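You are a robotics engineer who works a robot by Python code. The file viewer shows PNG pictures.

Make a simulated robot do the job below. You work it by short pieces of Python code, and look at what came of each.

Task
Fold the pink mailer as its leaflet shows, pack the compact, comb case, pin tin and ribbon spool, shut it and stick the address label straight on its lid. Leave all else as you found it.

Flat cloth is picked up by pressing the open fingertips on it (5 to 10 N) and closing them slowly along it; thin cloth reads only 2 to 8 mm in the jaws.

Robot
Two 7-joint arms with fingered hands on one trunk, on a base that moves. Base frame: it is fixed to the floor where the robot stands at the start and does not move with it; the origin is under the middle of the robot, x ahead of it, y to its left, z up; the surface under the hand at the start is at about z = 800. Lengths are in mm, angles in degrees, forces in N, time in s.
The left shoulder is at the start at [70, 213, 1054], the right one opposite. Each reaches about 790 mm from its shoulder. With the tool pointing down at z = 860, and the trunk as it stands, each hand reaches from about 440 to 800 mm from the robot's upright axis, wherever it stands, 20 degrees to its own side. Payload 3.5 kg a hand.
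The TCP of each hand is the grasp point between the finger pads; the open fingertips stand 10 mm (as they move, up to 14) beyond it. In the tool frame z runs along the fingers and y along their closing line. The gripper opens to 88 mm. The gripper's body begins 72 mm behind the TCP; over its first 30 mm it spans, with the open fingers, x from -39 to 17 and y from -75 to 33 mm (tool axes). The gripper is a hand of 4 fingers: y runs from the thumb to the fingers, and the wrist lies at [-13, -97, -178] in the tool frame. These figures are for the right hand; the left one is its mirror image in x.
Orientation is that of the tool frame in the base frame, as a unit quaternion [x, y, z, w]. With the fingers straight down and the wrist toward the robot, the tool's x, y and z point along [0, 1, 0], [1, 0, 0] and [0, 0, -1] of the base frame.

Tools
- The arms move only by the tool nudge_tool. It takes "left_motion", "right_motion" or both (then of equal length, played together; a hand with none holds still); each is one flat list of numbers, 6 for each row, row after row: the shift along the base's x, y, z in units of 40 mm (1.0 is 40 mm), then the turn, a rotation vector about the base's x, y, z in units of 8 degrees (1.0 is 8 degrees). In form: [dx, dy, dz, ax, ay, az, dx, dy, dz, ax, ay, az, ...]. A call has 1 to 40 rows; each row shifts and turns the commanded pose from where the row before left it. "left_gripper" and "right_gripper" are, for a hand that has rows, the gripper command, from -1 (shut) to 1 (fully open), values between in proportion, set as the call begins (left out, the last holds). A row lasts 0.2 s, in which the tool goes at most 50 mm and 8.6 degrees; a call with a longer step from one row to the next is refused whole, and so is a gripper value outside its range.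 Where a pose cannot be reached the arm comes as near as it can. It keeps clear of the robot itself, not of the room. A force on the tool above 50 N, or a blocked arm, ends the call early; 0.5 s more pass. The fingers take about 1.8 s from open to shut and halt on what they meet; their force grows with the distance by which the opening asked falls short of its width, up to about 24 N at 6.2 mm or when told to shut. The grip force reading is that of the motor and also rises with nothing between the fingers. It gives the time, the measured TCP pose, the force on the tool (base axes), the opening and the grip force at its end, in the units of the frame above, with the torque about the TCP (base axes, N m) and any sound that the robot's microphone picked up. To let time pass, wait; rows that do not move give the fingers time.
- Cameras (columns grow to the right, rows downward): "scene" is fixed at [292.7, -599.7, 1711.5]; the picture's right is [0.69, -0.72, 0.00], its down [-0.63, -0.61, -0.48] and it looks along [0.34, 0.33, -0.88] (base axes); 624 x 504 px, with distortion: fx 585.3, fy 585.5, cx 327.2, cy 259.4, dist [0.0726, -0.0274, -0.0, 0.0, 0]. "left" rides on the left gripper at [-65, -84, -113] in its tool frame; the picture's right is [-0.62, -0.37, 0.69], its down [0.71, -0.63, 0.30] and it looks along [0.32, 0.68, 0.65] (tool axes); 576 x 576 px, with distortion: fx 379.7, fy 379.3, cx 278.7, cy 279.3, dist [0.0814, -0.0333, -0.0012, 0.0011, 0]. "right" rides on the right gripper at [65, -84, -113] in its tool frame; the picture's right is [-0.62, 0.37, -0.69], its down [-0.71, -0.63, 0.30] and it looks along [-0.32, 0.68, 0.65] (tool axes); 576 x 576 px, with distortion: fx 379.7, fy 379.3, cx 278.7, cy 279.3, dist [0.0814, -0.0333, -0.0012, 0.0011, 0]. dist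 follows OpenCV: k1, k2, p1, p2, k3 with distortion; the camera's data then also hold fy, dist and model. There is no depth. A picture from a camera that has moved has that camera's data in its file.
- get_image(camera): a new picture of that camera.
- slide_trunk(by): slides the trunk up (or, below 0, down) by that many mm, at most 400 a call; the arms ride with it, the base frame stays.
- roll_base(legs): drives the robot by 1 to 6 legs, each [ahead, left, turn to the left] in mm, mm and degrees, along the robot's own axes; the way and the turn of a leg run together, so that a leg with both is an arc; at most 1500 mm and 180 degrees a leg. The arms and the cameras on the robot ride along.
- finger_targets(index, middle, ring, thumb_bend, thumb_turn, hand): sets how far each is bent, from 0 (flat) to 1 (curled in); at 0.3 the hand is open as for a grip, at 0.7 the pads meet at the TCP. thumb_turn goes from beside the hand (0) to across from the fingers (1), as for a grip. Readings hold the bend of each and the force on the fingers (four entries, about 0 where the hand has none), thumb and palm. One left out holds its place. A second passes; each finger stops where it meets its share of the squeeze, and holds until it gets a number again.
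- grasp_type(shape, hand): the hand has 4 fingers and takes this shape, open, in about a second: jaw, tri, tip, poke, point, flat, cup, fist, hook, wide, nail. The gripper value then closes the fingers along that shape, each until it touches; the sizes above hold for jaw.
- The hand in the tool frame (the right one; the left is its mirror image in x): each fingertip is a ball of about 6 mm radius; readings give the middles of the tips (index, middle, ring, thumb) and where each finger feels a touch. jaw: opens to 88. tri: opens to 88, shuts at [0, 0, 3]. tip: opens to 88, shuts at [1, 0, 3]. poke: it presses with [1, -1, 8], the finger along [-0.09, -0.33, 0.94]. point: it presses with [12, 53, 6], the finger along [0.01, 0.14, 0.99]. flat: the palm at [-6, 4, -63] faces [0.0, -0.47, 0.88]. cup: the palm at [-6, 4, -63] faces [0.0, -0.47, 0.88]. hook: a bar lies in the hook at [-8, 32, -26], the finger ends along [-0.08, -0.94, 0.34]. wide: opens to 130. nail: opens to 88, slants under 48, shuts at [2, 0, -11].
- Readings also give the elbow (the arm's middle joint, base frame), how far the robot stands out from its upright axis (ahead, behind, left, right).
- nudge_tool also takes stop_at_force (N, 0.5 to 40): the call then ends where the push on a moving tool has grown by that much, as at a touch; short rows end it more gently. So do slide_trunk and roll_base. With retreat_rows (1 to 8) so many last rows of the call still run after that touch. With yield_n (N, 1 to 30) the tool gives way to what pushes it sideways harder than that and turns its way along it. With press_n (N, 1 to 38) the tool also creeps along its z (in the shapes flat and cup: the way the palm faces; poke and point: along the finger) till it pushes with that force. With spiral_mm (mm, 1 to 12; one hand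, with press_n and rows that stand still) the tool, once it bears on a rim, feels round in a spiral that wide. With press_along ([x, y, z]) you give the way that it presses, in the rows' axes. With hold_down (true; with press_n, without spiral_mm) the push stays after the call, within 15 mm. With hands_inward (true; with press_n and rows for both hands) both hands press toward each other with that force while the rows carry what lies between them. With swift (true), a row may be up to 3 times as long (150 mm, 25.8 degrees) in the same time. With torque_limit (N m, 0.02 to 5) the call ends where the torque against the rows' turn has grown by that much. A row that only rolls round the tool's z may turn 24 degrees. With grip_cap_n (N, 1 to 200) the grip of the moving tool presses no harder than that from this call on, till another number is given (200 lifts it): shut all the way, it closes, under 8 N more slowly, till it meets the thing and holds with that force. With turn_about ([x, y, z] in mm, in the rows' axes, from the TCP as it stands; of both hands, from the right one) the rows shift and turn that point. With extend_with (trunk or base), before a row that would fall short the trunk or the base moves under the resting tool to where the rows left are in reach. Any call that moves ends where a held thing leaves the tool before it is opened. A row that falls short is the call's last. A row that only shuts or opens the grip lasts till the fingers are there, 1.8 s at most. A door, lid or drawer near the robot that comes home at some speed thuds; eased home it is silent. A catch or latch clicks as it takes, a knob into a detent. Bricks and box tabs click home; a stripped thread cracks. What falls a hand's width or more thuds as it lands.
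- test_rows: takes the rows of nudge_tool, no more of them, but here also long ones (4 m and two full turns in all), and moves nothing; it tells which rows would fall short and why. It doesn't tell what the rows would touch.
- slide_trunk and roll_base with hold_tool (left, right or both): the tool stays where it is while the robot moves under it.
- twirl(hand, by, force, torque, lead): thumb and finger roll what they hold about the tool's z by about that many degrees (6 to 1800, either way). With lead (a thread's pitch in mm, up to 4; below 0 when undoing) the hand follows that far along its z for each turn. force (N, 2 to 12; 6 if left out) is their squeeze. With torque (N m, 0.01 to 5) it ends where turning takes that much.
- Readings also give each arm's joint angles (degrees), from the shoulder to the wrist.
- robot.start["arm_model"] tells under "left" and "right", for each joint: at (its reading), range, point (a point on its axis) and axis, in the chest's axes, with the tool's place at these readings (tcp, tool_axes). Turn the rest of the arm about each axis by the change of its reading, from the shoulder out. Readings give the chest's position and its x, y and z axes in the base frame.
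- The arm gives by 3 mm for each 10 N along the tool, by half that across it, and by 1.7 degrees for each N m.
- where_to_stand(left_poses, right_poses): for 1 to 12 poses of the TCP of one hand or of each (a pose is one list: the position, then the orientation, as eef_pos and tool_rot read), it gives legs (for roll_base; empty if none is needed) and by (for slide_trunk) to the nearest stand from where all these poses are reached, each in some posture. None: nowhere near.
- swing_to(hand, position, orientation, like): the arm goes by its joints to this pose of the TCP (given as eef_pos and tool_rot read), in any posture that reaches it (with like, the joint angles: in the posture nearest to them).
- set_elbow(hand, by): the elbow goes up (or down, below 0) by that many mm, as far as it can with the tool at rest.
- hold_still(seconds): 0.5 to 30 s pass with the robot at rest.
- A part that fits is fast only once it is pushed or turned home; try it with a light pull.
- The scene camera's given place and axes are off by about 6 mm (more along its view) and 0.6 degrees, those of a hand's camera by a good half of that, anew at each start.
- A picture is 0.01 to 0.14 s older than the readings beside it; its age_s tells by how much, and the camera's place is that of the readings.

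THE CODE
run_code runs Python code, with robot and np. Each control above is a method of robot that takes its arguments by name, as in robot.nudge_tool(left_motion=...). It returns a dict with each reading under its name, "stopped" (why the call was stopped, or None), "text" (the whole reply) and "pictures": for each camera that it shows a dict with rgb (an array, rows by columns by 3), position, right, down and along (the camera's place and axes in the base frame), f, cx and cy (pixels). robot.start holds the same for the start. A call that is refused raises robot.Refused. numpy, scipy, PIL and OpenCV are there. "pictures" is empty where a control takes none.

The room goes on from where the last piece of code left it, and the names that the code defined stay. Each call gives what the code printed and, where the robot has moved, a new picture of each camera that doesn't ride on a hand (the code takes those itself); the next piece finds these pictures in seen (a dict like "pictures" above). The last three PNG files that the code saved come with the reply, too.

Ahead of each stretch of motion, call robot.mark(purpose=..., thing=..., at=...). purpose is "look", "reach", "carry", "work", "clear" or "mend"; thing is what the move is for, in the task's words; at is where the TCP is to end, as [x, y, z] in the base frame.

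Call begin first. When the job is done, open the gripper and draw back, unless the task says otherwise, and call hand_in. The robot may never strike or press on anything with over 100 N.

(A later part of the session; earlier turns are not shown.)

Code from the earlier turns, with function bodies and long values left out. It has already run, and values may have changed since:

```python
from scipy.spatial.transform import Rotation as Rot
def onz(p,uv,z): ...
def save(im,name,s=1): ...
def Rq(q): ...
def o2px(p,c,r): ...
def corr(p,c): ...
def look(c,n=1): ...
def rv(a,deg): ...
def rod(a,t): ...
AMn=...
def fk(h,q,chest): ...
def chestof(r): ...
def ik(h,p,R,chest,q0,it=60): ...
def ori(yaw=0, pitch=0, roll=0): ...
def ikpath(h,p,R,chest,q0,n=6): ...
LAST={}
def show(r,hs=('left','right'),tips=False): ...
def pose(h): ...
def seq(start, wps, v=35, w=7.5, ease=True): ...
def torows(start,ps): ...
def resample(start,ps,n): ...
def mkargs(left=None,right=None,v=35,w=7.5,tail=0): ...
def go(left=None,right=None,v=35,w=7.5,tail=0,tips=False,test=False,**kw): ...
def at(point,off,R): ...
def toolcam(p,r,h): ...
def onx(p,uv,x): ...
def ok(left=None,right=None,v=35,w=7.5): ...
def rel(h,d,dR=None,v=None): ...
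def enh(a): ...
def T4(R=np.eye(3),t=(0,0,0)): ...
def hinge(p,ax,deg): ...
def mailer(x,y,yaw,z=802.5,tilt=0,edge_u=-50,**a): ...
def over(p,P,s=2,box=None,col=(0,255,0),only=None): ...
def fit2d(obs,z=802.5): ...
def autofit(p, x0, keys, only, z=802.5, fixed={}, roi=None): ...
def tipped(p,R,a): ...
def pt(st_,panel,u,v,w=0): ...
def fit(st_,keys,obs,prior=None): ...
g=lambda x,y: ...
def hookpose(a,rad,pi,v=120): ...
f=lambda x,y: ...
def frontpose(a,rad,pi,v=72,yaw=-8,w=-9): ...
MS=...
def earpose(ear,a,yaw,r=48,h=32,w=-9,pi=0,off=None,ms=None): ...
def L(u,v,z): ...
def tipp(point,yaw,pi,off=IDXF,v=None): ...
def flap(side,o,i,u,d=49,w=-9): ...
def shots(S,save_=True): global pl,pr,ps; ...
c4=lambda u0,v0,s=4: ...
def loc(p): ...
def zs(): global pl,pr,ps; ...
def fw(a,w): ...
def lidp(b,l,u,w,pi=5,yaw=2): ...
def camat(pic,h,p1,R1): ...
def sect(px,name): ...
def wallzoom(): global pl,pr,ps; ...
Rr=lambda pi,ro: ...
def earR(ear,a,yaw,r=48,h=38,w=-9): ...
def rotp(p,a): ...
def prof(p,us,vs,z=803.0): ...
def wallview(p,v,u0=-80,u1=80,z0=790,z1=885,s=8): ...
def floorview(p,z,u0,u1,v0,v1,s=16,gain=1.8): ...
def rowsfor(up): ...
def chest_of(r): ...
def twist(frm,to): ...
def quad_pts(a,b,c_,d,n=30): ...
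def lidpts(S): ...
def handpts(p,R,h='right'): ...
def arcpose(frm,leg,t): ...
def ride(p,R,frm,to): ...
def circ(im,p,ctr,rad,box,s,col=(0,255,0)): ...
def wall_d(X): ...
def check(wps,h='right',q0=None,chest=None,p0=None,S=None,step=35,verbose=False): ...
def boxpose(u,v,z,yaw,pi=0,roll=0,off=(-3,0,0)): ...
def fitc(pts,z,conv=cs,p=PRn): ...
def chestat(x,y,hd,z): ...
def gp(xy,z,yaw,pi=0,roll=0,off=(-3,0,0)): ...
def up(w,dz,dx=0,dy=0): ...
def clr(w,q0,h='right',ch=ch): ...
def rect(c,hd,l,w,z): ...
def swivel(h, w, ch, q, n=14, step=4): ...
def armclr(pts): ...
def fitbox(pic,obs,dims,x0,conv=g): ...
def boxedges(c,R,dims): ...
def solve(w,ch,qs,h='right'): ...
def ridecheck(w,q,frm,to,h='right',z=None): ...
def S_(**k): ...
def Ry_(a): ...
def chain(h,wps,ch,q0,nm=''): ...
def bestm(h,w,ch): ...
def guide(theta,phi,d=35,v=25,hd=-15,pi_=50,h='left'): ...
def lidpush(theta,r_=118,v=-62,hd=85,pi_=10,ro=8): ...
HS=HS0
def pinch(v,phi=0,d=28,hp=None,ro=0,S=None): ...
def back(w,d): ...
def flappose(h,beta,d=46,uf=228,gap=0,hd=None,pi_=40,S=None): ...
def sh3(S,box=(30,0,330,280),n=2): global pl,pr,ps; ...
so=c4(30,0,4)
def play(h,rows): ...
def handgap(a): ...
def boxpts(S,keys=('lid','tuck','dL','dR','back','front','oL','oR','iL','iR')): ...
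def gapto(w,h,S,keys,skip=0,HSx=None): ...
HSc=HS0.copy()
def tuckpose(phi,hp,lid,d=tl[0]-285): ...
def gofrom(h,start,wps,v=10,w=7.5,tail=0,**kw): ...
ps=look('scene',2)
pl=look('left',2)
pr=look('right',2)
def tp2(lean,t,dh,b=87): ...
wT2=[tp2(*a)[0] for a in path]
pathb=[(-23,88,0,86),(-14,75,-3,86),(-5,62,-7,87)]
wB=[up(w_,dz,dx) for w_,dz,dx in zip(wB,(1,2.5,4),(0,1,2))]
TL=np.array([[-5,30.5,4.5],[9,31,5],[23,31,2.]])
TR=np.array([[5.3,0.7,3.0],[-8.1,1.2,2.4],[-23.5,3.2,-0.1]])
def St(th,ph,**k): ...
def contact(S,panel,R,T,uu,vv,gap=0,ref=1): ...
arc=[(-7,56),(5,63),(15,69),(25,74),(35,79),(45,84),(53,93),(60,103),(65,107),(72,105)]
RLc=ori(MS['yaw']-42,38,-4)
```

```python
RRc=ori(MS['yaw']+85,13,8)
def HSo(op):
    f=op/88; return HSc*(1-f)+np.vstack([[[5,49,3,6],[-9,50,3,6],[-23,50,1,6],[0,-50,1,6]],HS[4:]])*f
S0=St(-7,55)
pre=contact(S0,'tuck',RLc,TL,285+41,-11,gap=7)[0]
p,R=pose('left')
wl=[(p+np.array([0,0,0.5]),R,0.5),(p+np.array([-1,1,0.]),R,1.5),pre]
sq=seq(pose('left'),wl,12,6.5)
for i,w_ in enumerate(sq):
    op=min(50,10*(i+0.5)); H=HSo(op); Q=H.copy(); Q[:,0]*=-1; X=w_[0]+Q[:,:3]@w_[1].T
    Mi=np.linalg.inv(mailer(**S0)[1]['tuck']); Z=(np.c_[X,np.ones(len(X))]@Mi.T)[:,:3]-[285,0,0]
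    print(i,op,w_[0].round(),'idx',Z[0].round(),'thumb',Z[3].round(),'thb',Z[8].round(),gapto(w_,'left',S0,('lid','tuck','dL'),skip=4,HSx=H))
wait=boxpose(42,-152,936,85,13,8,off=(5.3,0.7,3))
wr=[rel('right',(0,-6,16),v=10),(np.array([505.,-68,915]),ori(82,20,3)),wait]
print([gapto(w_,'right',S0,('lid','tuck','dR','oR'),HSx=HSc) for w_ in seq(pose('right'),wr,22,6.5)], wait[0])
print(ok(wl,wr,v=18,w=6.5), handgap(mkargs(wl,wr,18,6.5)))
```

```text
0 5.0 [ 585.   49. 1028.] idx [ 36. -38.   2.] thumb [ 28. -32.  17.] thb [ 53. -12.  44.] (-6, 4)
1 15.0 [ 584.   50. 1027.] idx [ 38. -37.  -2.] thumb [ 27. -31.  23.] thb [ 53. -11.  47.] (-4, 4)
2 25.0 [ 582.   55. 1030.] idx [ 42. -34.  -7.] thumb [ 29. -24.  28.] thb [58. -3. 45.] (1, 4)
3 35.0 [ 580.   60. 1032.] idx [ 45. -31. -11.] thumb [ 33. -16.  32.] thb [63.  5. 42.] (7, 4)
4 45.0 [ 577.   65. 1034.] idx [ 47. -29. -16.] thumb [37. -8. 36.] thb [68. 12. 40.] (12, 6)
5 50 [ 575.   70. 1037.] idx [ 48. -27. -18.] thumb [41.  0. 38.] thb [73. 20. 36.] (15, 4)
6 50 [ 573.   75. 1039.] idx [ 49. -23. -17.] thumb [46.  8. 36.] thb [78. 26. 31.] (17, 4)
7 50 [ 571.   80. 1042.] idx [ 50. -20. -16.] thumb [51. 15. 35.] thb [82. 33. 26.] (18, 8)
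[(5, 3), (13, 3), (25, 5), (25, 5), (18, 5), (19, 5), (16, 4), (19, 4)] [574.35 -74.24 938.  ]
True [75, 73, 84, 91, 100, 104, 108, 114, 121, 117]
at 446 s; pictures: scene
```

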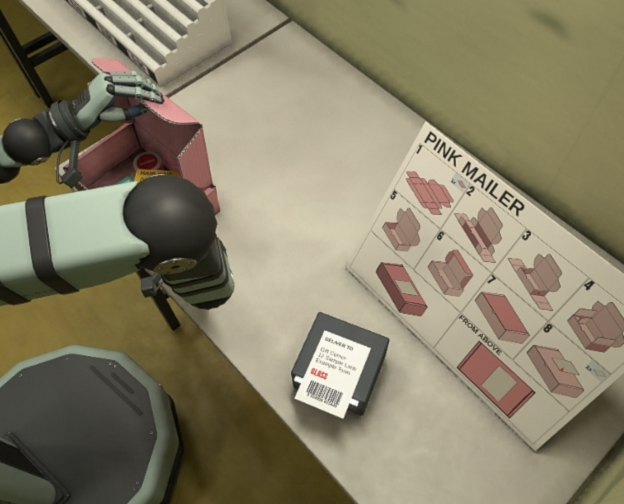

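```python
wl=[(p+np.array([0,0,0.5]),R,0.5),(p+np.array([-1,1,1.]),R,0.9),pre]
robot.mark(purpose='reach',thing="mailer's lid and tuck, to shut it",at=[float(a) for a in pre[0]])
r=go(left=wl,right=wr,v=18,w=6.5,left_gripper=0.136,tips=True)
sh3(S0)
```

```text
t 449.1 stopped: None
left [ 573.1   78.5 1040. ] yaw/pitch/roll [-39.5  37.5  -4. ] F [-0.7, 1.0, 0.4] M [0.0, 0.02, 0.0] w 49.5 ff [0.0, 0.0, 0.0, 0.1, 0.0, 0.0] q [  71.   42.   86.  118.   -3.   33. -100.]
   bend [0.48, 0.47, 0.47, 0.48, 1.0] tips [[-5.0, 31.3, 3.6], [8.5, 30.1, 2.7], [23.2, 30.7, 0.0], [-0.4, -31.7, 1.9]] 
   W [[591.5, 58.4, 1056.5], [598.9, 69.7, 1055.6], [607.4, 81.9, 1057.0], [553.4, 92.3, 1019.3]]
right [575.4 -76.8 933.3] yaw/pitch/roll [87.9 12.7  8. ] F [0.9, -0.5, -0.3] M [-0.01, 0.0, 0.01] w 0.0 ff [0.1, 0.0, 0.0, 0.0, 0.0, 0.0] q [106.  30.  10.  77. -39. -43. -80.]
   bend [0.71, 0.72, 0.71, 0.75, 1.0] tips [[5.3, 0.7, 3.0], [-8.1, 1.2, 2.4], [-23.5, 3.2, -0.1], [-0.1, 1.6, -0.2]] 
   W [[569.8, -75.2, 931.3], [583.2, -75.4, 930.1], [598.9, -74.6, 930.8], [575.6, -75.3, 933.8]]
   left joints allow a turn about the tool's z of : [160.0, -100.0]
   right joints allow a turn about the tool's z of : [320.0, -140.0]
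   stops so far : 1, the hardest at 51 N
at 449 s; pictures: scene, a.png, b.png, c.png
```

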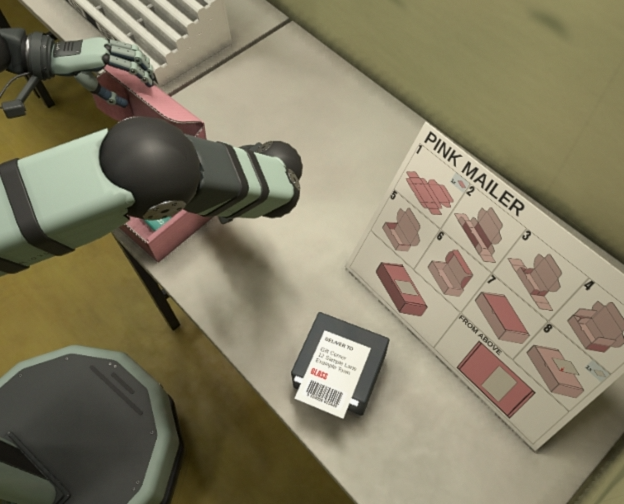

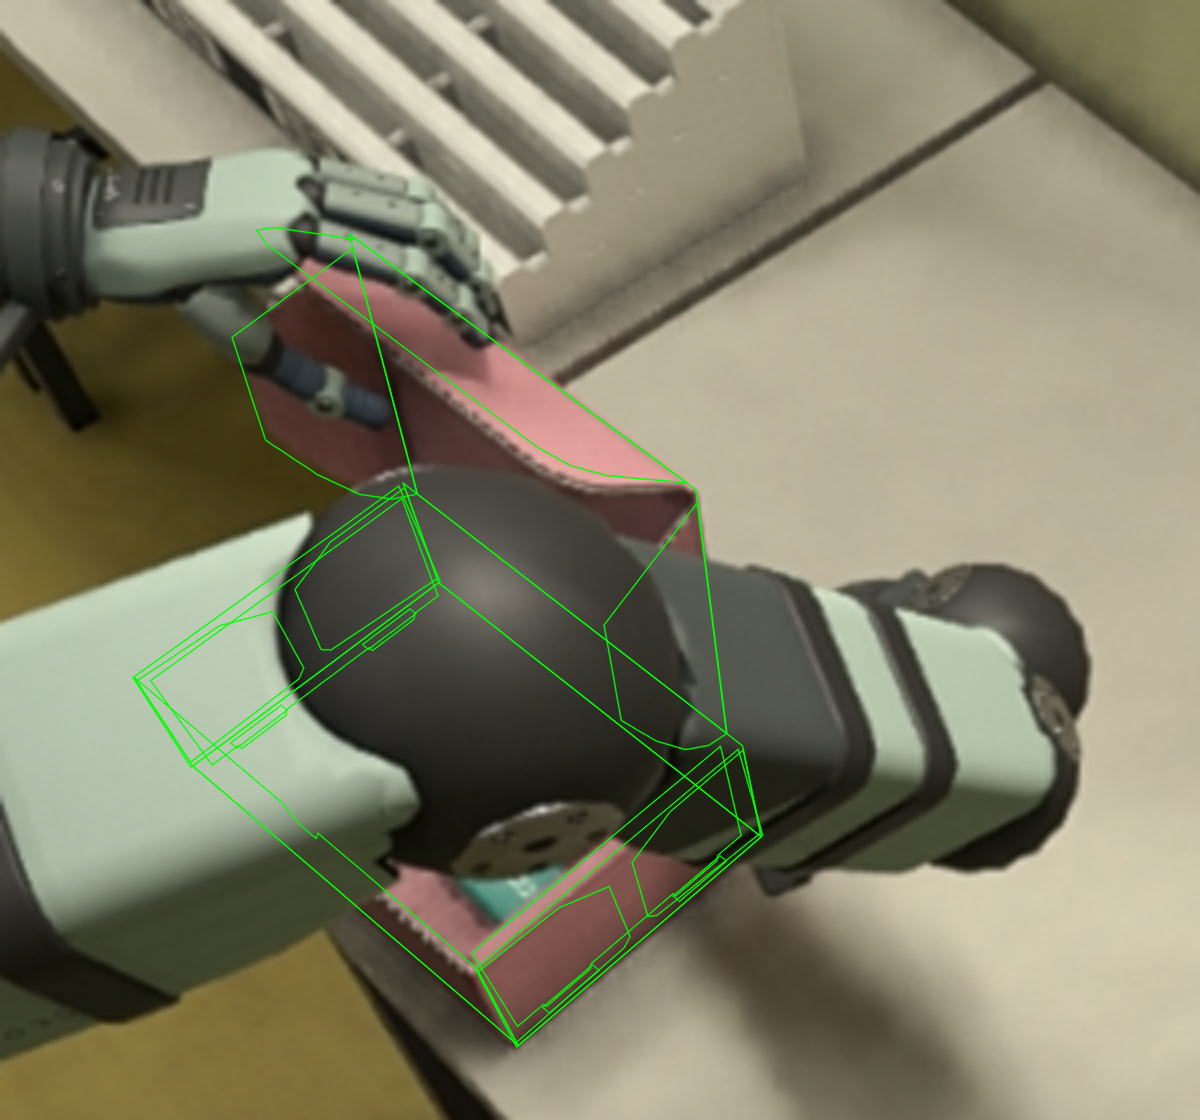

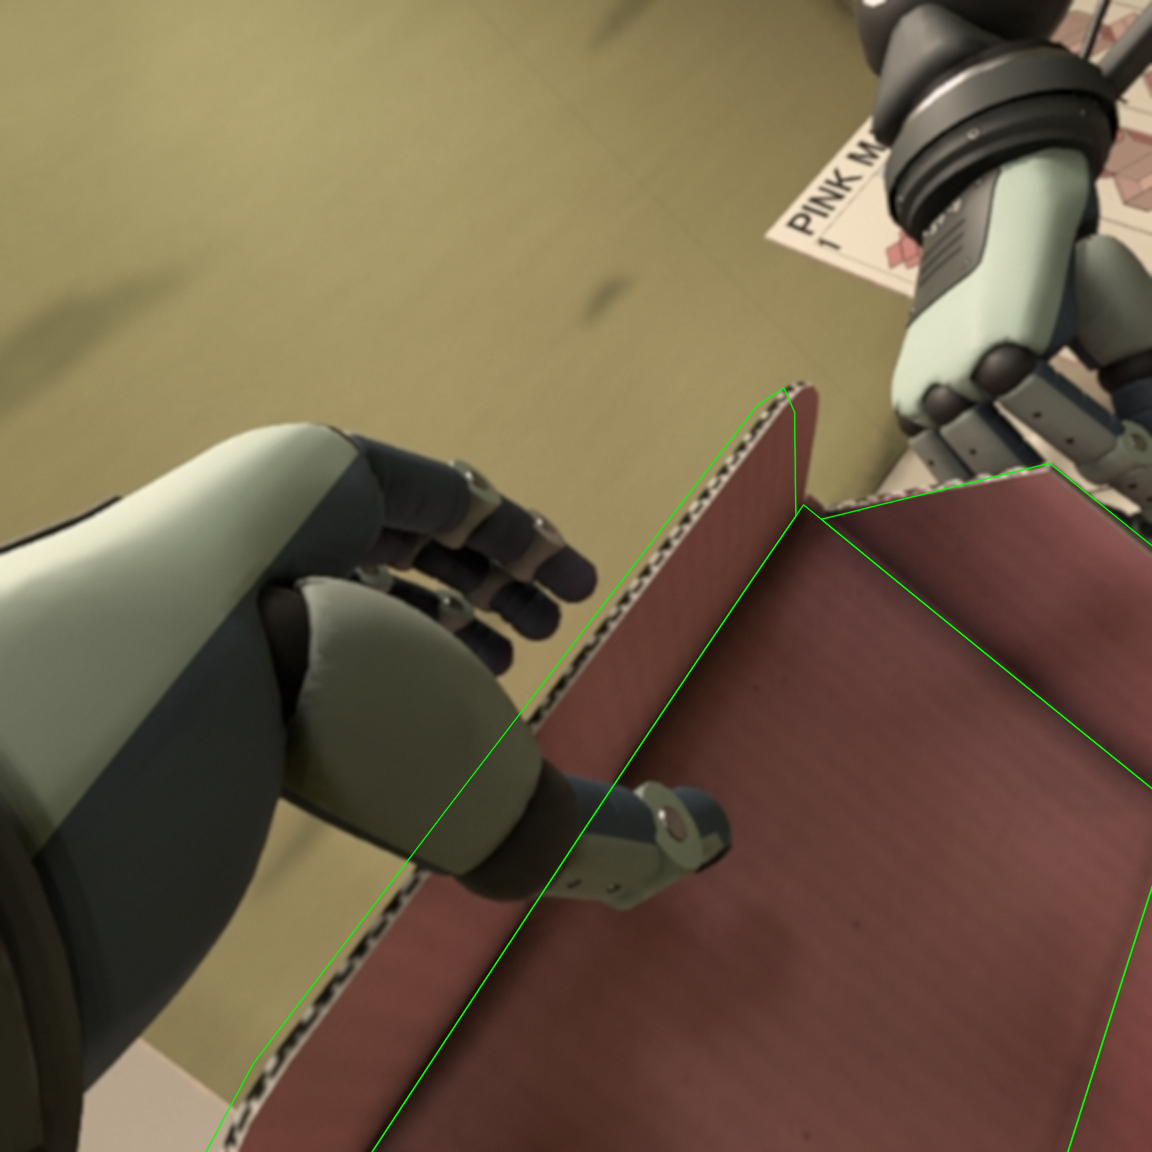

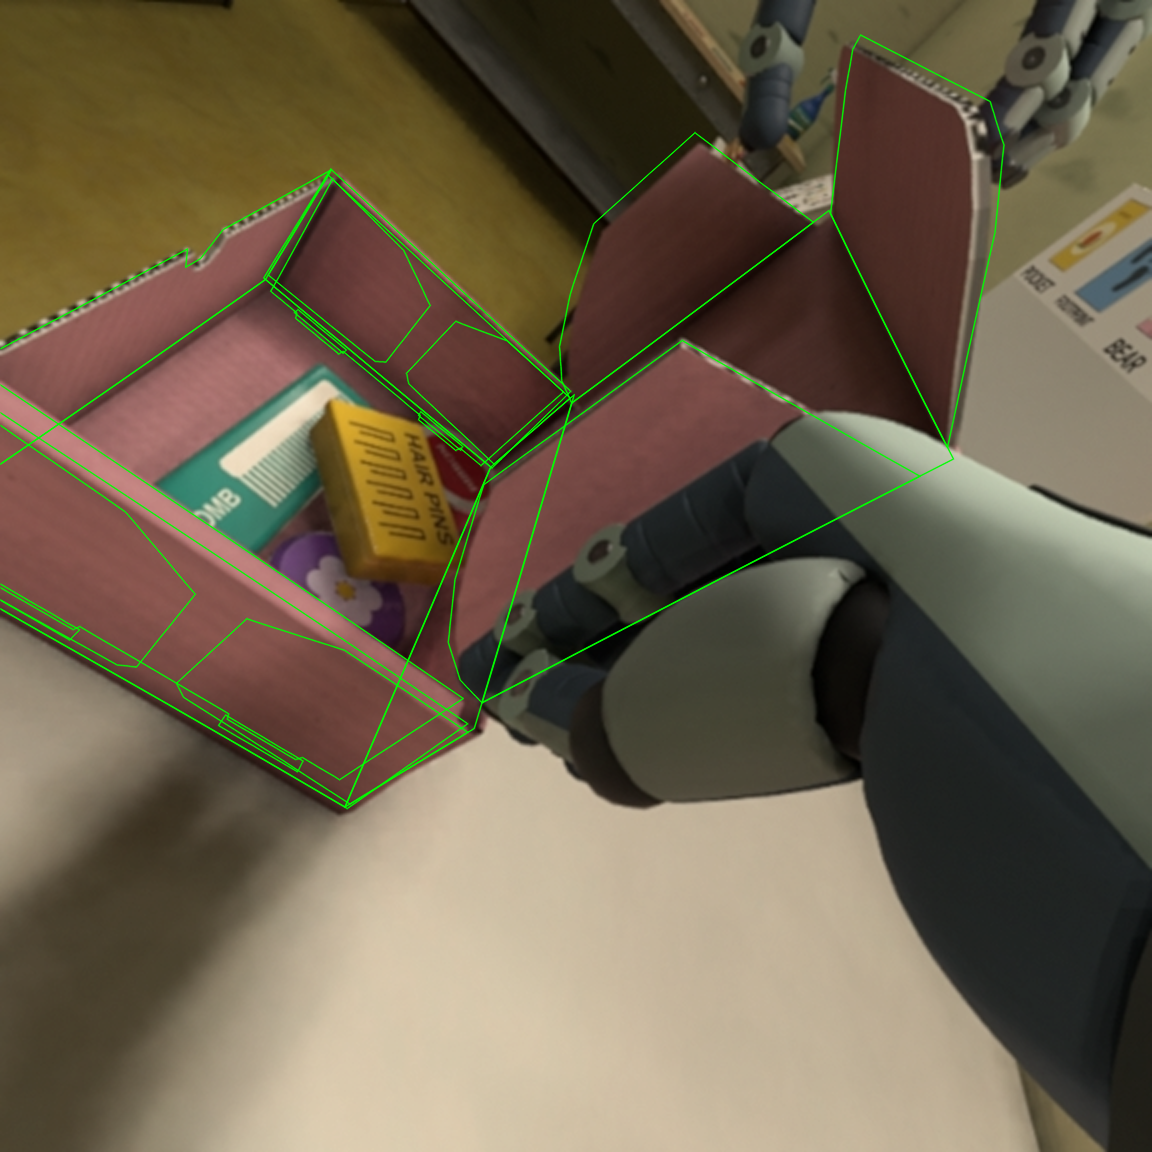

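```python
PR_c0=pr; PL_c0=pl; PS_c0=ps
print('comb left end',loc(onz(pr,[g(320,367),g(366,398)],822.5)).tolist(),'comb right end',loc(onz(ps,[so(500,920),so(458,880),so(565,872)],822.5)).tolist())
print('tin',[loc(onz(pr,[g(330,400),g(430,425),g(375,558)],z)).tolist() for z in (840,845)])
print('compact',loc(onz(pr,[g(345,591)],818)))
obs=[('floor',(76,-118,-3),pr,g(345,813)),('floor',(76,-118,67),pr,g(476,735)),('lid',(142,104),pr,g(571,400)),('front',(-142,114),pr,g(331,175)),('front',(-131,0),pr,g(200,266)),
('dL',(258,163),pr,g(702,145)),('dR',(258,-163),pr,g(684,344)),('tuck',(285,99),pr,g(832,212)),('tuck',(285,-99),pr,g(948,442)),('tuck',(346,-78),pr,g(958,112)),('tuck',(346,78),pr,g(852,46)),
('lid',(285,-104),pl,g(812,498)),('dR',(258,-163),pl,g(1049,466)),('tuck',(346,-78),pl,g(778,405)),
('lid',(285,-104),ps,so(695,490)),('floor',(-76,-118,-3),ps,so(517,1048)),('front',(-142,-114),ps,so(478,970))]
S0=fit(St(-7,58),['x','y','yaw','b','lid','t','dL','dR'],obs)
```

```text
comb left end [[-25.8, 53.9, 20.0], [-2.3, 58.0, 20.0]] comb right end [[-41.0, -72.1, 20.0], [-39.3, -41.9, 20.0], [-4.9, -74.4, 20.0]]
tin [[[-12.9, 14.0, 37.5], [26.4, 47.9, 37.5], [34.0, -46.7, 37.5]], [[-12.7, 6.9, 42.5], [25.6, 40.0, 42.5], [33.0, -52.2, 42.5]]]
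compact [[ 34.8 -47.5  15.5]]
{'x': 520.8, 'y': 77.8, 'yaw': 2.5, 'tilt': 0, 'b': 88.4, 'lid': -5.6, 'f': 89.5, 'feL': 90, 'beL': 90, 'oL': 90, 'iL': 180, 'beR': 90, 'feR': 90, 'oR': 90, 'iR': 180, 'dL': 59.8, 'dR': 81.6, 't': 59.1} res [3.4 2.7 1.4 2.5 0.7 2.5 1.3 0.9 0.9 1.5 2.8 3.  1.  1.7 0.6 3.  2.6]
at 449 s; pictures: none, as the robot has not moved
```

```python
MS.update(x=520.4,y=77.6,yaw=2.6,b=88)
TL=np.array(LAST['left_fingertips'][:3])
def rollpath(states,Rs,T,panel,o0,gap=0):
    # o0: in-plane place of the TCP in the panel's frame at the first state; no slip after that
    out=[]; info=[]; prev=None
    for S,R in zip(states,Rs):
        M=mailer(**S)[1][panel]; Rp=M[:3,:3].T@R; Q=T@Rp.T; k=int(Q[:,2].argmax())
        if prev is None: o=np.array([o0[0],o0[1],0.])
        else:
            Rq_,Qq,oq=prev; om=Rot.from_matrix(Rp@Rq_.T).as_rotvec()
            c=oq+Qq[k]+np.cross(om,[0,0,-6.]); o=c-Q[k]
        o[2]=-9-gap-Q[k,2]; prev=(Rp,Q,o.copy()); out.append((M[:3,:3]@o+M[:3,3],R)); info.append((k,Q+o))
    return out,info
ARC=np.array([(-7,59),(5,65),(15,71),(25,76),(35,80),(45,85),(53,94),(60,103),(65,107),(72,105)],float)
def arcS(ths): return [St(th,np.interp(th,ARC[:,0],ARC[:,1])) for th in ths]
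ths=np.r_[np.linspace(-7,45,13),49,53,57,61,65,70]
def oris(e0,e1,ths): return [ori(*(np.array(e0)+(np.array(e1)-e0)*np.clip((th+7)/52,0,1)+[MS['yaw'],0,0])) for th in ths]
for e0,e1 in (((-36,36,-22),(-42,42,-8)),((-32,36,-18),(-40,42,-8)),((-42,37,-4),(-42,40,-4))):
    Rs=oris(e0,e1,ths); SS=arcS(ths); M=mailer(**SS[0])[1]['tuck']; Q=TL@(M[:3,:3].T@Rs[0]).T
    W,inf=rollpath(SS,Rs,TL,'tuck',(285+47-Q[2,0],0-Q[2,1]))
    print(e0,e1,robot.test_rows(**mkargs(W,None,v=30))['text'][:200].split('left fingertips')[0].strip())
    for i in (0,1,2,4,6,8,12,15,17,18):
        print('  ',round(ths[i]),inf[i][0],(inf[i][1]-[285,0,0]).round().tolist(),gapto(W[i],'left',SS[i],('lid','tuck','dL','front','oL'),skip=3,HSx=HSo(50)))
    check([W[0],W[12],W[-1]],'left',S=St(0,0))
```

```text
(-36, 36, -22) (-42, 42, -8) every row is in reach
   -7 1 [[63.0, -23.0, -9.0], [55.0, -12.0, -9.0], [47.0, 0.0, -11.0]] (13, 5)
   -3 1 [[62.0, -24.0, -10.0], [54.0, -13.0, -9.0], [46.0, -0.0, -11.0]] (14, 5)
   2 1 [[62.0, -24.0, -10.0], [54.0, -13.0, -9.0], [46.0, -0.0, -10.0]] (15, 5)
   10 2 [[60.0, -24.0, -12.0], [53.0, -13.0, -9.0], [44.0, -0.0, -9.0]] (17, 5)
   19 2 [[58.0, -24.0, -14.0], [51.0, -13.0, -11.0], [43.0, -0.0, -9.0]] (19, 5)
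   28 2 [[56.0, -24.0, -17.0], [50.0, -13.0, -12.0], [42.0, -1.0, -9.0]] (20, 5)
   45 2 [[52.0, -24.0, -21.0], [47.0, -13.0, -14.0], [40.0, -1.0, -9.0]] (20, 5)
   57 2 [[42.0, -24.0, -25.0], [41.0, -13.0, -17.0], [37.0, -1.0, -9.0]] (15, 5)
   65 2 [[36.0, -24.0, -26.0], [37.0, -13.0, -18.0], [35.0, -1.0, -9.0]] (11, 5)
   70 2 [[35.0, -24.0, -26.0], [36.0, -13.0, -18.0], [35.0, -1.0, -9.0]] (10, 5)
0 [ 548.   71. 1042.] stand hand/arm [393. 578.] lid hand/arm [ -8. 125.] wall 432.0 ikerr 0 q [ 67.  43.  88. 122.  -4.  36. -85.] elbow [ 321.  484. 1154.]
1 [425.  69. 936.] stand hand/arm [402. 588.] lid hand/arm [ 17. 133.] wall 468.0 ikerr 0 q [  39.   42.   74.  126.  -47.   24. -144.] elbow [ 247.  475. 1058.]
2 [417.  68. 868.] stand hand/arm [408. 599.] lid hand/arm [115. 202.] wall 574.0 ikerr 0 q [  33.   38.   71.  113.  -49.   15. -141.] elbow [ 234.  458. 1035.]
(-32, 36, -18) (-40, 42, -8) every row is in reach
   -7 0 [[61.0, -25.0, -9.0], [54.0, -13.0, -9.0], [47.0, 0.0, -12.0]] (13, 5)
   -3 1 [[60.0, -25.0, -9.0], [53.0, -13.0, -9.0], [46.0, -0.0, -11.0]] (14, 5)
   2 1 [[59.0, -25.0, -10.0], [53.0, -13.0, -9.0], [45.0, -0.0, -10.0]] (15, 5)
   10 1 [[58.0, -25.0, -11.0], [51.0, -13.0, -9.0], [44.0, -0.0, -9.0]] (17, 5)
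   19 2 [[57.0, -25.0, -13.0], [50.0, -13.0, -10.0], [43.0, -1.0, -9.0]] (19, 5)
   28 2 [[55.0, -25.0, -16.0], [49.0, -13.0, -12.0], [41.0, -1.0, -9.0]] (20, 5)
   45 2 [[50.0, -24.0, -21.0], [46.0, -13.0, -14.0], [39.0, -1.0, -9.0]] (20, 5)
   57 2 [[41.0, -24.0, -24.0], [40.0, -13.0, -17.0], [36.0, -1.0, -9.0]] (16, 5)
   65 2 [[35.0, -24.0, -25.0], [36.0, -13.0, -17.0], [35.0, -1.0, -9.0]] (11, 5)
   70 2 [[34.0, -24.0, -25.0], [35.0, -13.0, -17.0], [34.0, -1.0, -9.0]] (10, 5)
0 [ 549.   69. 1041.] stand hand/arm [392. 575.] lid hand/arm [ -7. 128.] wall 432.0 ikerr 0 q [ 66.  40.  88. 123.  -7.  45. -91.] elbow [ 327.  474. 1148.]
1 [426.  68. 936.] stand hand/arm [401. 583.] lid hand/arm [ 17. 141.] wall 467.0 ikerr 0 q [  39.   40.   71.  126.  -51.   26. -146.] elbow [ 252.  468. 1054.]
2 [417.  67. 869.] stand hand/arm [407. 598.] lid hand/arm [115. 206.] wall 573.0 ikerr 0 q [  34.   36.   69.  112.  -53.   17. -142.] elbow [ 238.  451. 1032.]
(-42, 37, -4) (-42, 40, -4) every row is in reach
   -7 0 [[60.0, -23.0, -9.0], [53.0, -12.0, -13.0], [47.0, 0.0, -20.0]] (20, 4)
   -3 0 [[59.0, -23.0, -9.0], [52.0, -12.0, -12.0], [45.0, 0.0, -18.0]] (20, 4)
   2 0 [[59.0, -23.0, -9.0], [51.0, -12.0, -11.0], [44.0, 0.0, -17.0]] (21, 4)
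   10 0 [[57.0, -23.0, -9.0], [49.0, -12.0, -10.0], [41.0, 0.0, -13.0]] (21, 5)
   19 1 [[56.0, -23.0, -10.0], [48.0, -12.0, -9.0], [39.0, 0.0, -10.0]] (21, 5)
   28 2 [[54.0, -23.0, -13.0], [47.0, -12.0, -10.0], [38.0, 0.0, -9.0]] (21, 5)
   45 2 [[48.0, -23.0, -20.0], [43.0, -12.0, -14.0], [35.0, 0.0, -9.0]] (21, 5)
   57 2 [[39.0, -23.0, -24.0], [37.0, -12.0, -17.0], [32.0, 0.0, -9.0]] (16, 5)
   65 2 [[33.0, -23.0, -26.0], [33.0, -12.0, -18.0], [31.0, 0.0, -9.0]] (11, 5)
   70 2 [[32.0, -23.0, -26.0], [32.0, -12.0, -18.0], [30.0, 0.0, -9.0]] (10, 5)
0 [ 555.   77. 1040.] stand hand/arm [395. 582.] lid hand/arm [ -4. 132.] wall 440.0 ikerr 0 q [  70.   43.   86.  121.   -3.   36. -101.] elbow [ 326.  484. 1167.]
1 [429.  71. 938.] stand hand/arm [400. 588.] lid hand/arm [ 15. 134.] wall 465.0 ikerr 0 q [  41.   42.   73.  127.  -46.   29. -147.] elbow [ 254.  475. 1063.]
2 [417.  71. 872.] stand hand/arm [408. 600.] lid hand/arm [114. 201.] wall 572.0 ikerr 0 q [  35.   38.   70.  115.  -49.   19. -146.] elbow [ 239.  460. 1039.]
at 449 s; pictures: scene
```

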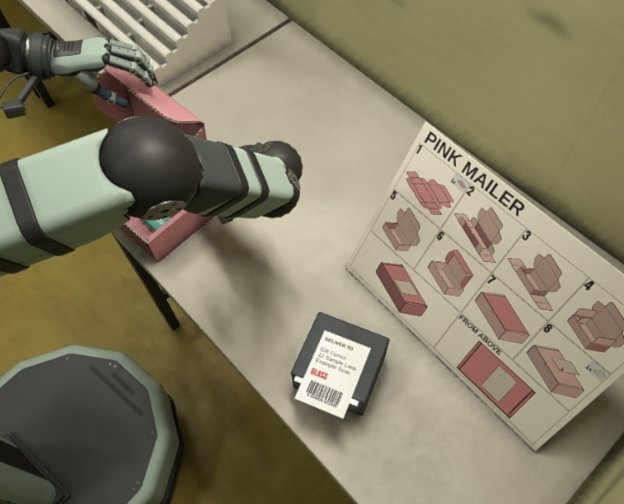

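```python
Rs=oris((-36,36,-22),(-42,42,-8),ths); SS=arcS(ths); M=mailer(**SS[0])[1]['tuck']; Q=TL@(M[:3,:3].T@Rs[0]).T
o0=(285+46-Q[2,0],0-Q[2,1])
W,inf=rollpath(SS,Rs,TL,'tuck',o0)
Wl=[(w_[0]+mailer(**s)[1]['tuck'][:3,2]*min(2,0.4*i),w_[1]) for i,(w_,s) in enumerate(zip(W,SS))]
a0=(W[0][0]-M[:3,2]*5,W[0][1])
sl=resample(pose('left'),[a0],3)+Wl[1:13]
RRc=ori(MS['yaw']+85,13,8)
c45=contact(SS[12],'lid',RRc,TR,142+72,-20,gap=1.5,ref=0)[0]
pR,RR=pose('right')
k0=(pR+np.array([14,8,2.]),RRc); k1=(c45[0]+np.array([16,-45,9.]),RRc)
sr=resample((pR,RR),[k0],9)+resample(k0,[k1],3)+resample(k1,[(c45[0]+np.array([9,-18,5.]),RRc),(c45[0]+np.array([4,-4,2.]),RRc),c45],3)
Sx=[SS[0]]*3+SS[1:13]
print(len(sl),len(sr),[gapto(w_,'right',s,('lid','tuck','dR','oR','back'),HSx=HSc)[0] for w_,s in zip(sr,Sx)])
a=dict(left_motion=torows(pose('left'),sl),right_motion=torows(pose('right'),sr))
print(robot.test_rows(**a)['text'][:120],handgap(a),np.abs(np.array(a['left_motion']).reshape(-1,6)).max(0))
robot.mark(purpose='work',thing="mailer's lid: swing it shut",at=[float(x) for x in sl[-1][0]])
r=robot.nudge_tool(**a); show(r,tips=True)
sh3(SS[12])
```

```text
15 15 [22, 21, 21, 21, 22, 22, 22, 23, 26, 6, 2, 5, 4, 4, 6]
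every row is in reach
left fingertips at the last pose, as now bent (base frame): [[445.0, 51.0, 954.0], [453.0, 62.0, 9 [120, 120, 120, 113, 111, 109, 110, 111, 113, 95, 81, 72, 69, 70, 74] [0.44 0.06 0.29 0.57 0.49 0.24]
t 453.1 stopped: None
left [426.5  69.5 934.9] yaw/pitch/roll [-39.2  42.2  -8. ] F [-0.2, 0.1, -0.2] M [-0.02, 0.01, -0.02] w 49.5 ff [0.1, 0.1, 0.0, 0.0, 0.1, 0.1] q [  38.   42.   74.  127.  -47.   24. -145.]
   bend [0.47, 0.47, 0.47, 0.47, 1.0] tips [[-5.0, 31.3, 3.6], [9.7, 31.2, 3.2], [22.8, 31.3, 1.4], [-0.4, -31.7, 1.9]] 
   W [[444.8, 51.5, 953.8], [453.8, 63.0, 951.9], [461.2, 73.9, 951.5], [407.0, 80.8, 912.5]]
right [559.6  61.  930.3] yaw/pitch/roll [87.5 12.9  8.4] F [-0.4, -0.2, 0.4] M [0.0, -0.01, 0.03] w 0.0 ff [0.4, 0.0, 0.0, 0.0, 0.0, 0.0] q [106.  16.  17.  84. -33. -27. -74.]
   bend [0.72, 0.72, 0.71, 0.75, 1.0] tips [[6.1, -1.5, 2.1], [-8.1, 1.2, 2.4], [-23.5, 3.2, -0.1], [-1.1, 1.6, 0.1]] 
   W [[553.2, 60.3, 928.8], [567.4, 62.4, 927.1], [583.1, 63.1, 927.7], [560.8, 62.5, 930.4]]
   left joints allow a turn about the tool's z of : [150.0, -60.0]
   right joints allow a turn about the tool's z of : [180.0, -160.0]
   stops so far : 1, the hardest at 51 N
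at 453 s; pictures: scene, a.png, b.png, c.png
```

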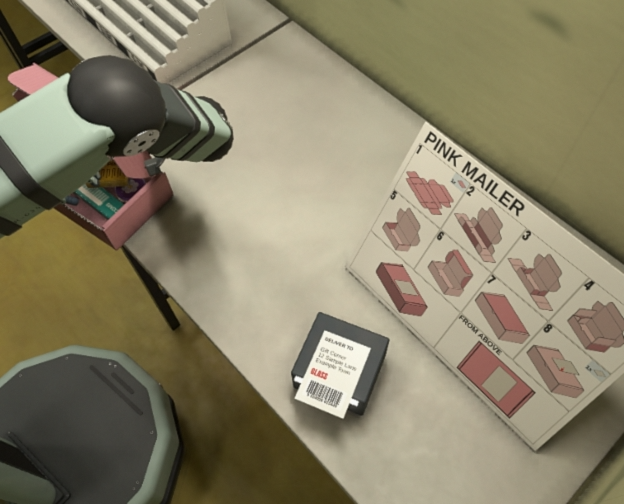

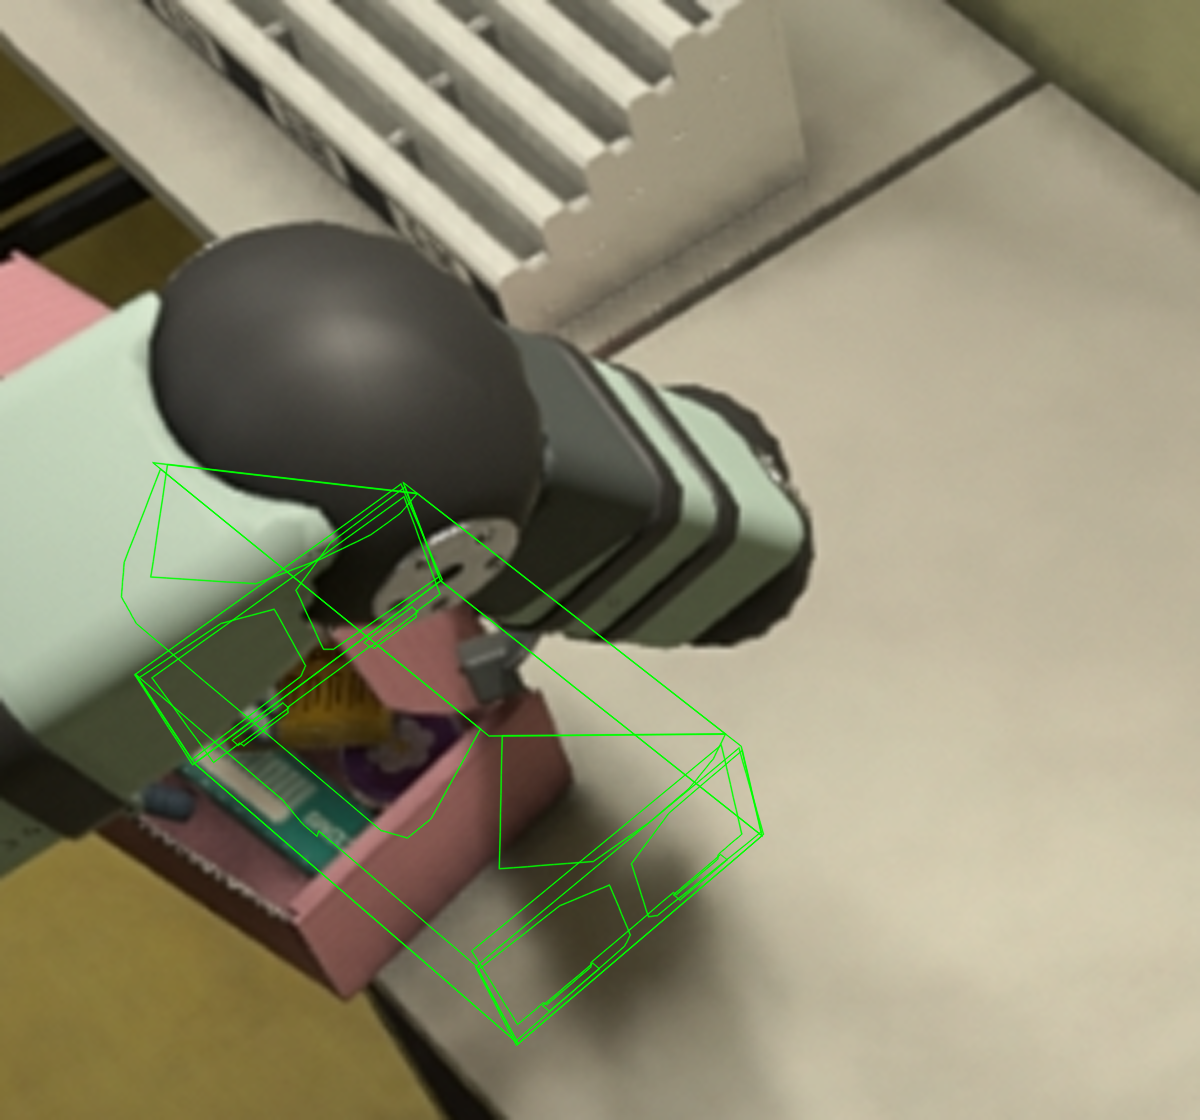

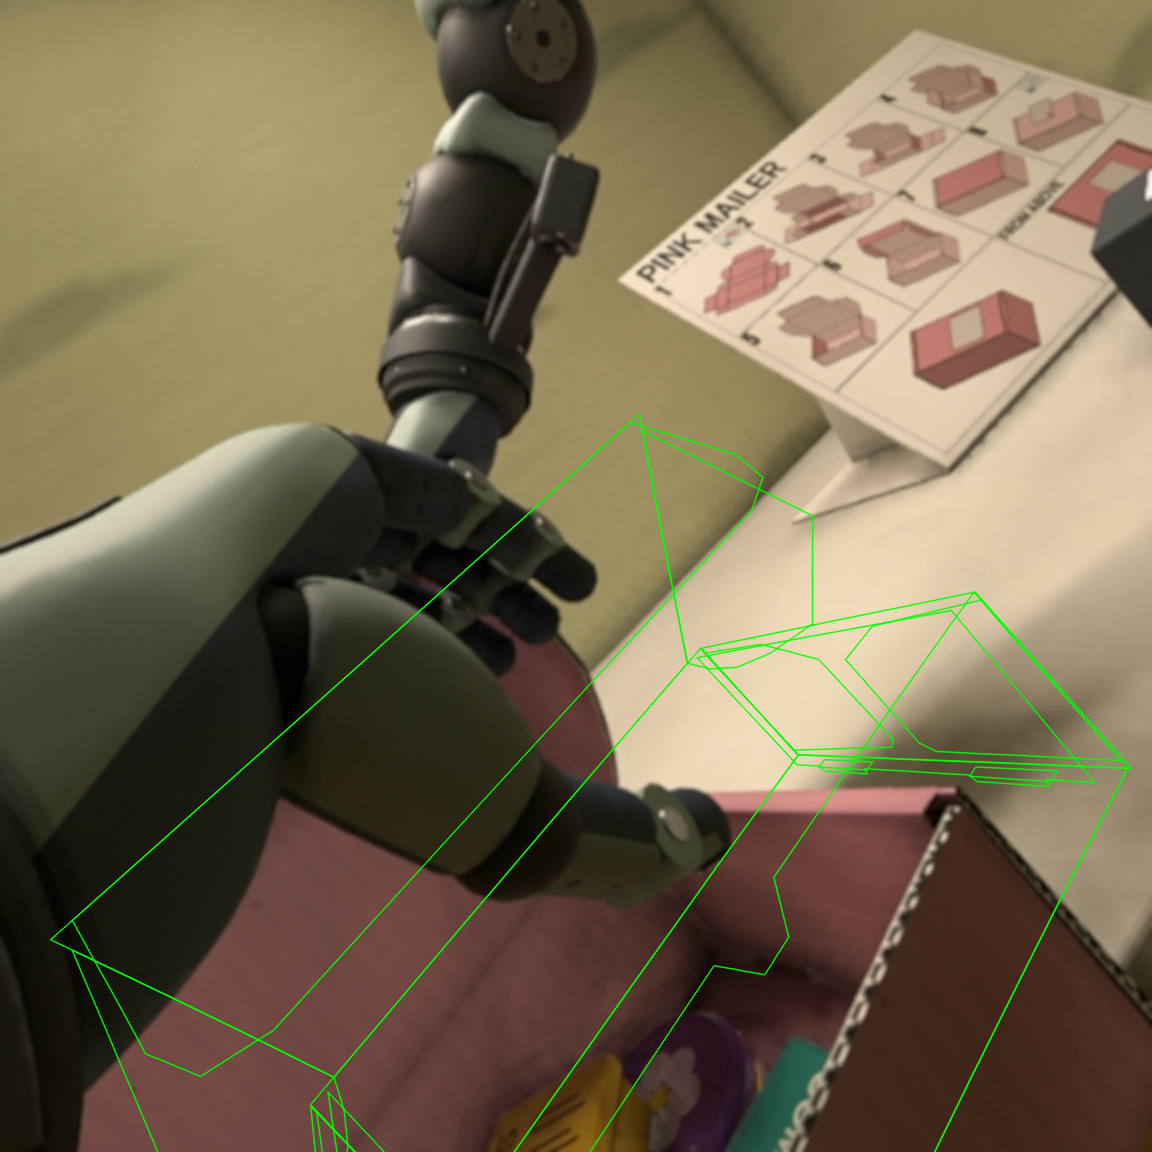

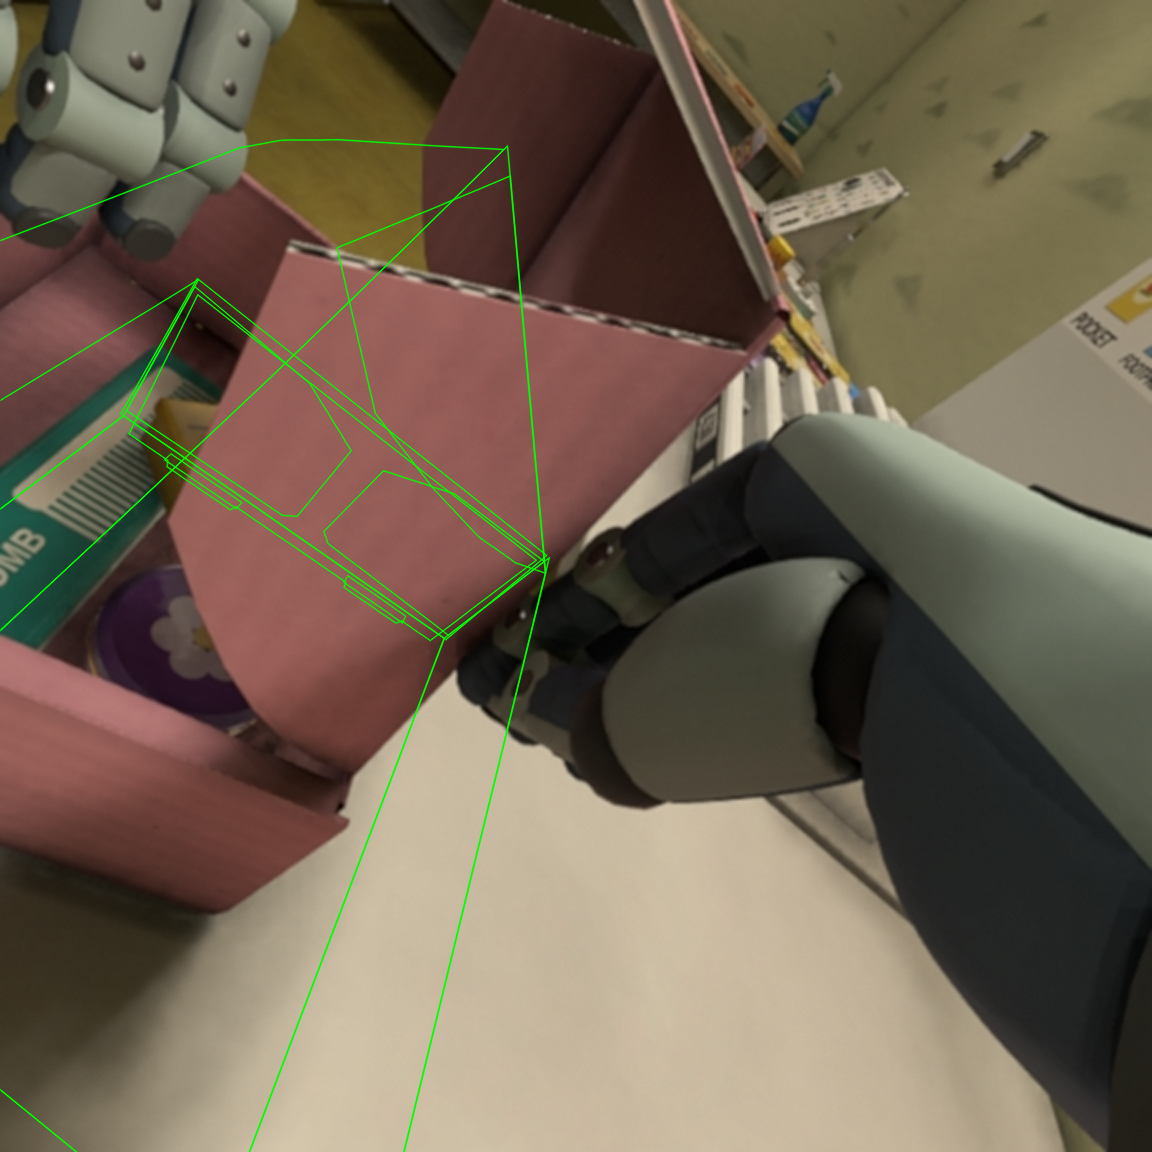

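```python
PR_m=pr; PL_m=pl; PS_m=ps
obs=[('floor',(76,-118,-3),pr,g(220,912)),('floor',(76,-118,67),pr,g(348,822)),('dR',(258,-163),pr,g(292,245)),('dR',(203,-163),pr,g(168,520)),('lid',(285,-104),pr,g(785,315)),('dL',(258,163),pr,g(499,2)),
('floor',(-76,-117,67),pl,g(957,790)),
('floor',(-76,-117,67),ps,so(297,918)),('floor',(-76,-118,-3),ps,so(345,1000)),('floor',(76,-118,-3),ps,so(573,778)),('floor',(76,-118,67),ps,so(540,692)),('lid',(285,104),ps,so(15,253))]
S3=fit(S_(x=470,y=160,yaw=8,lid=0,t=59),['x','y','yaw','b','lid','dR'],obs)
S3t=fit(S_(x=470,y=160,yaw=8,lid=0,t=59,edge_u=-20),['x','y','yaw','tilt','z','b','lid','dR'],obs) if False else None
P=mailer(**S3)[0]
save(over(ps,P,4,(0,0,300,280)),'a.png',1); save(over(pl,P,2),'b.png',1); save(over(pr,P,2),'c.png',1)
print(np.array(P['floor']).round(), np.array(P['lid']).round(), np.array(P['tuck']).round())
print(r['text'][:1500])
```

```text
{'x': 468.2, 'y': 160.5, 'yaw': 9.2, 'tilt': 0, 'b': 88.4, 'lid': 9.1, 'f': 89.5, 'feL': 90, 'beL': 90, 'oL': 90, 'iL': 180, 'beR': 90, 'feR': 90, 'oR': 90, 'iR': 180, 'dL': 80, 'dR': 82.4, 't': 59} res [1.7 0.6 0.2 1.2 1.  1.6 2.3 2.1 2.2 2.2 3.1 1.5]
[[413.  36. 802.]
 [377. 261. 802.]
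 [523. 285. 802.]
 [559.  60. 802.]] [[ 560.   70.  870.]
 [ 526.  275.  870.]
 [ 508.  272. 1012.]
 [ 541.   67. 1012.]] [[ 541.   72. 1012.]
 [ 509.  267. 1012.]
 [ 470.  259. 1029.]
 [ 459.  251. 1035.]
 [ 457.  238. 1037.]
 [ 482.   84. 1037.]
 [ 489.   72. 1035.]
 [ 501.   68. 1029.]]
clock: 453.1
left_eef_pos: [426.5, 69.5, 934.9]
left_tool_rot: [0.83, 0.422, 0.095, 0.352]
left_ft_force: [-0.2, 0.1, -0.2]
left_moment: [-0.02, 0.01, -0.02]
left_gripper_width: 49.5
left_grip_force: 0.1
left_shape: jaw
left_bend: [0.47, 0.47, 0.47, 0.47, 1.0]
left_finger forces: [0.1, 0.1, 0.0, 0.0, 0.1, 0.1]
left_fingertips: [[-5.0, 31.3, 3.6], [9.7, 31.2, 3.2], [22.8, 31.3, 1.4], [-0.4, -31.7, 1.9]]
left_joint angles: [37.6, 41.9, 74.3, 126.6, -46.7, 24.3, -145.0]
left_elbow: [241.2, 479.6, 1057.4]
right_eef_pos: [559.6, 61.0, 930.3]
right_tool_rot: [0.03, 0.991, 0.114, -0.07]
right_ft_force: [-0.4, -0.2, 0.4]
right_moment: [0.0, -0.01, 0.03]
right_gripper_width: 0.0
right_grip_force: 24.0
right_shape: jaw
right_bend: [0.72, 0.72, 0.71, 0.75, 1.0]
right_finger forces: [0.4, 0.0, 0.0, 0.0, 0.0, 0.0]
right_fingertips: [[6.1, -1.5, 2.1], [-8.1, 1.2, 2.4], [-23.5, 3.2, -0.1], [-1.1, 1.6, 0.1]]
right_joint angles: [106.2, 15.7, 16.8, 83.9, -33.4, -27.4, -73.5]
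right_elbow: [434.4, -184.9, 1300.6]
left joints allow a turn about the tool's z of: [150.0, -60.0]
right joints allow a turn about the tool's z of: [180.0, -160.0]
trunk travel left (down, up): [-810.0, 30.0]
robot x, y, heading: [65.6, 70.6, 4.4]
stands out: [553.0, 265.0, 457.0, 350.0]
chest position: [67.6, 71.9, 1246.5]
chest axes: [[0.9971, 0.0761, -0.003], [-0.0761, 0.9971, -0.0001], [0.003, 0.0004, 1.0]]
stops so far: 1, the hardest at 51 N
at 453 s; pictures: a.png, b.png, c.png
```

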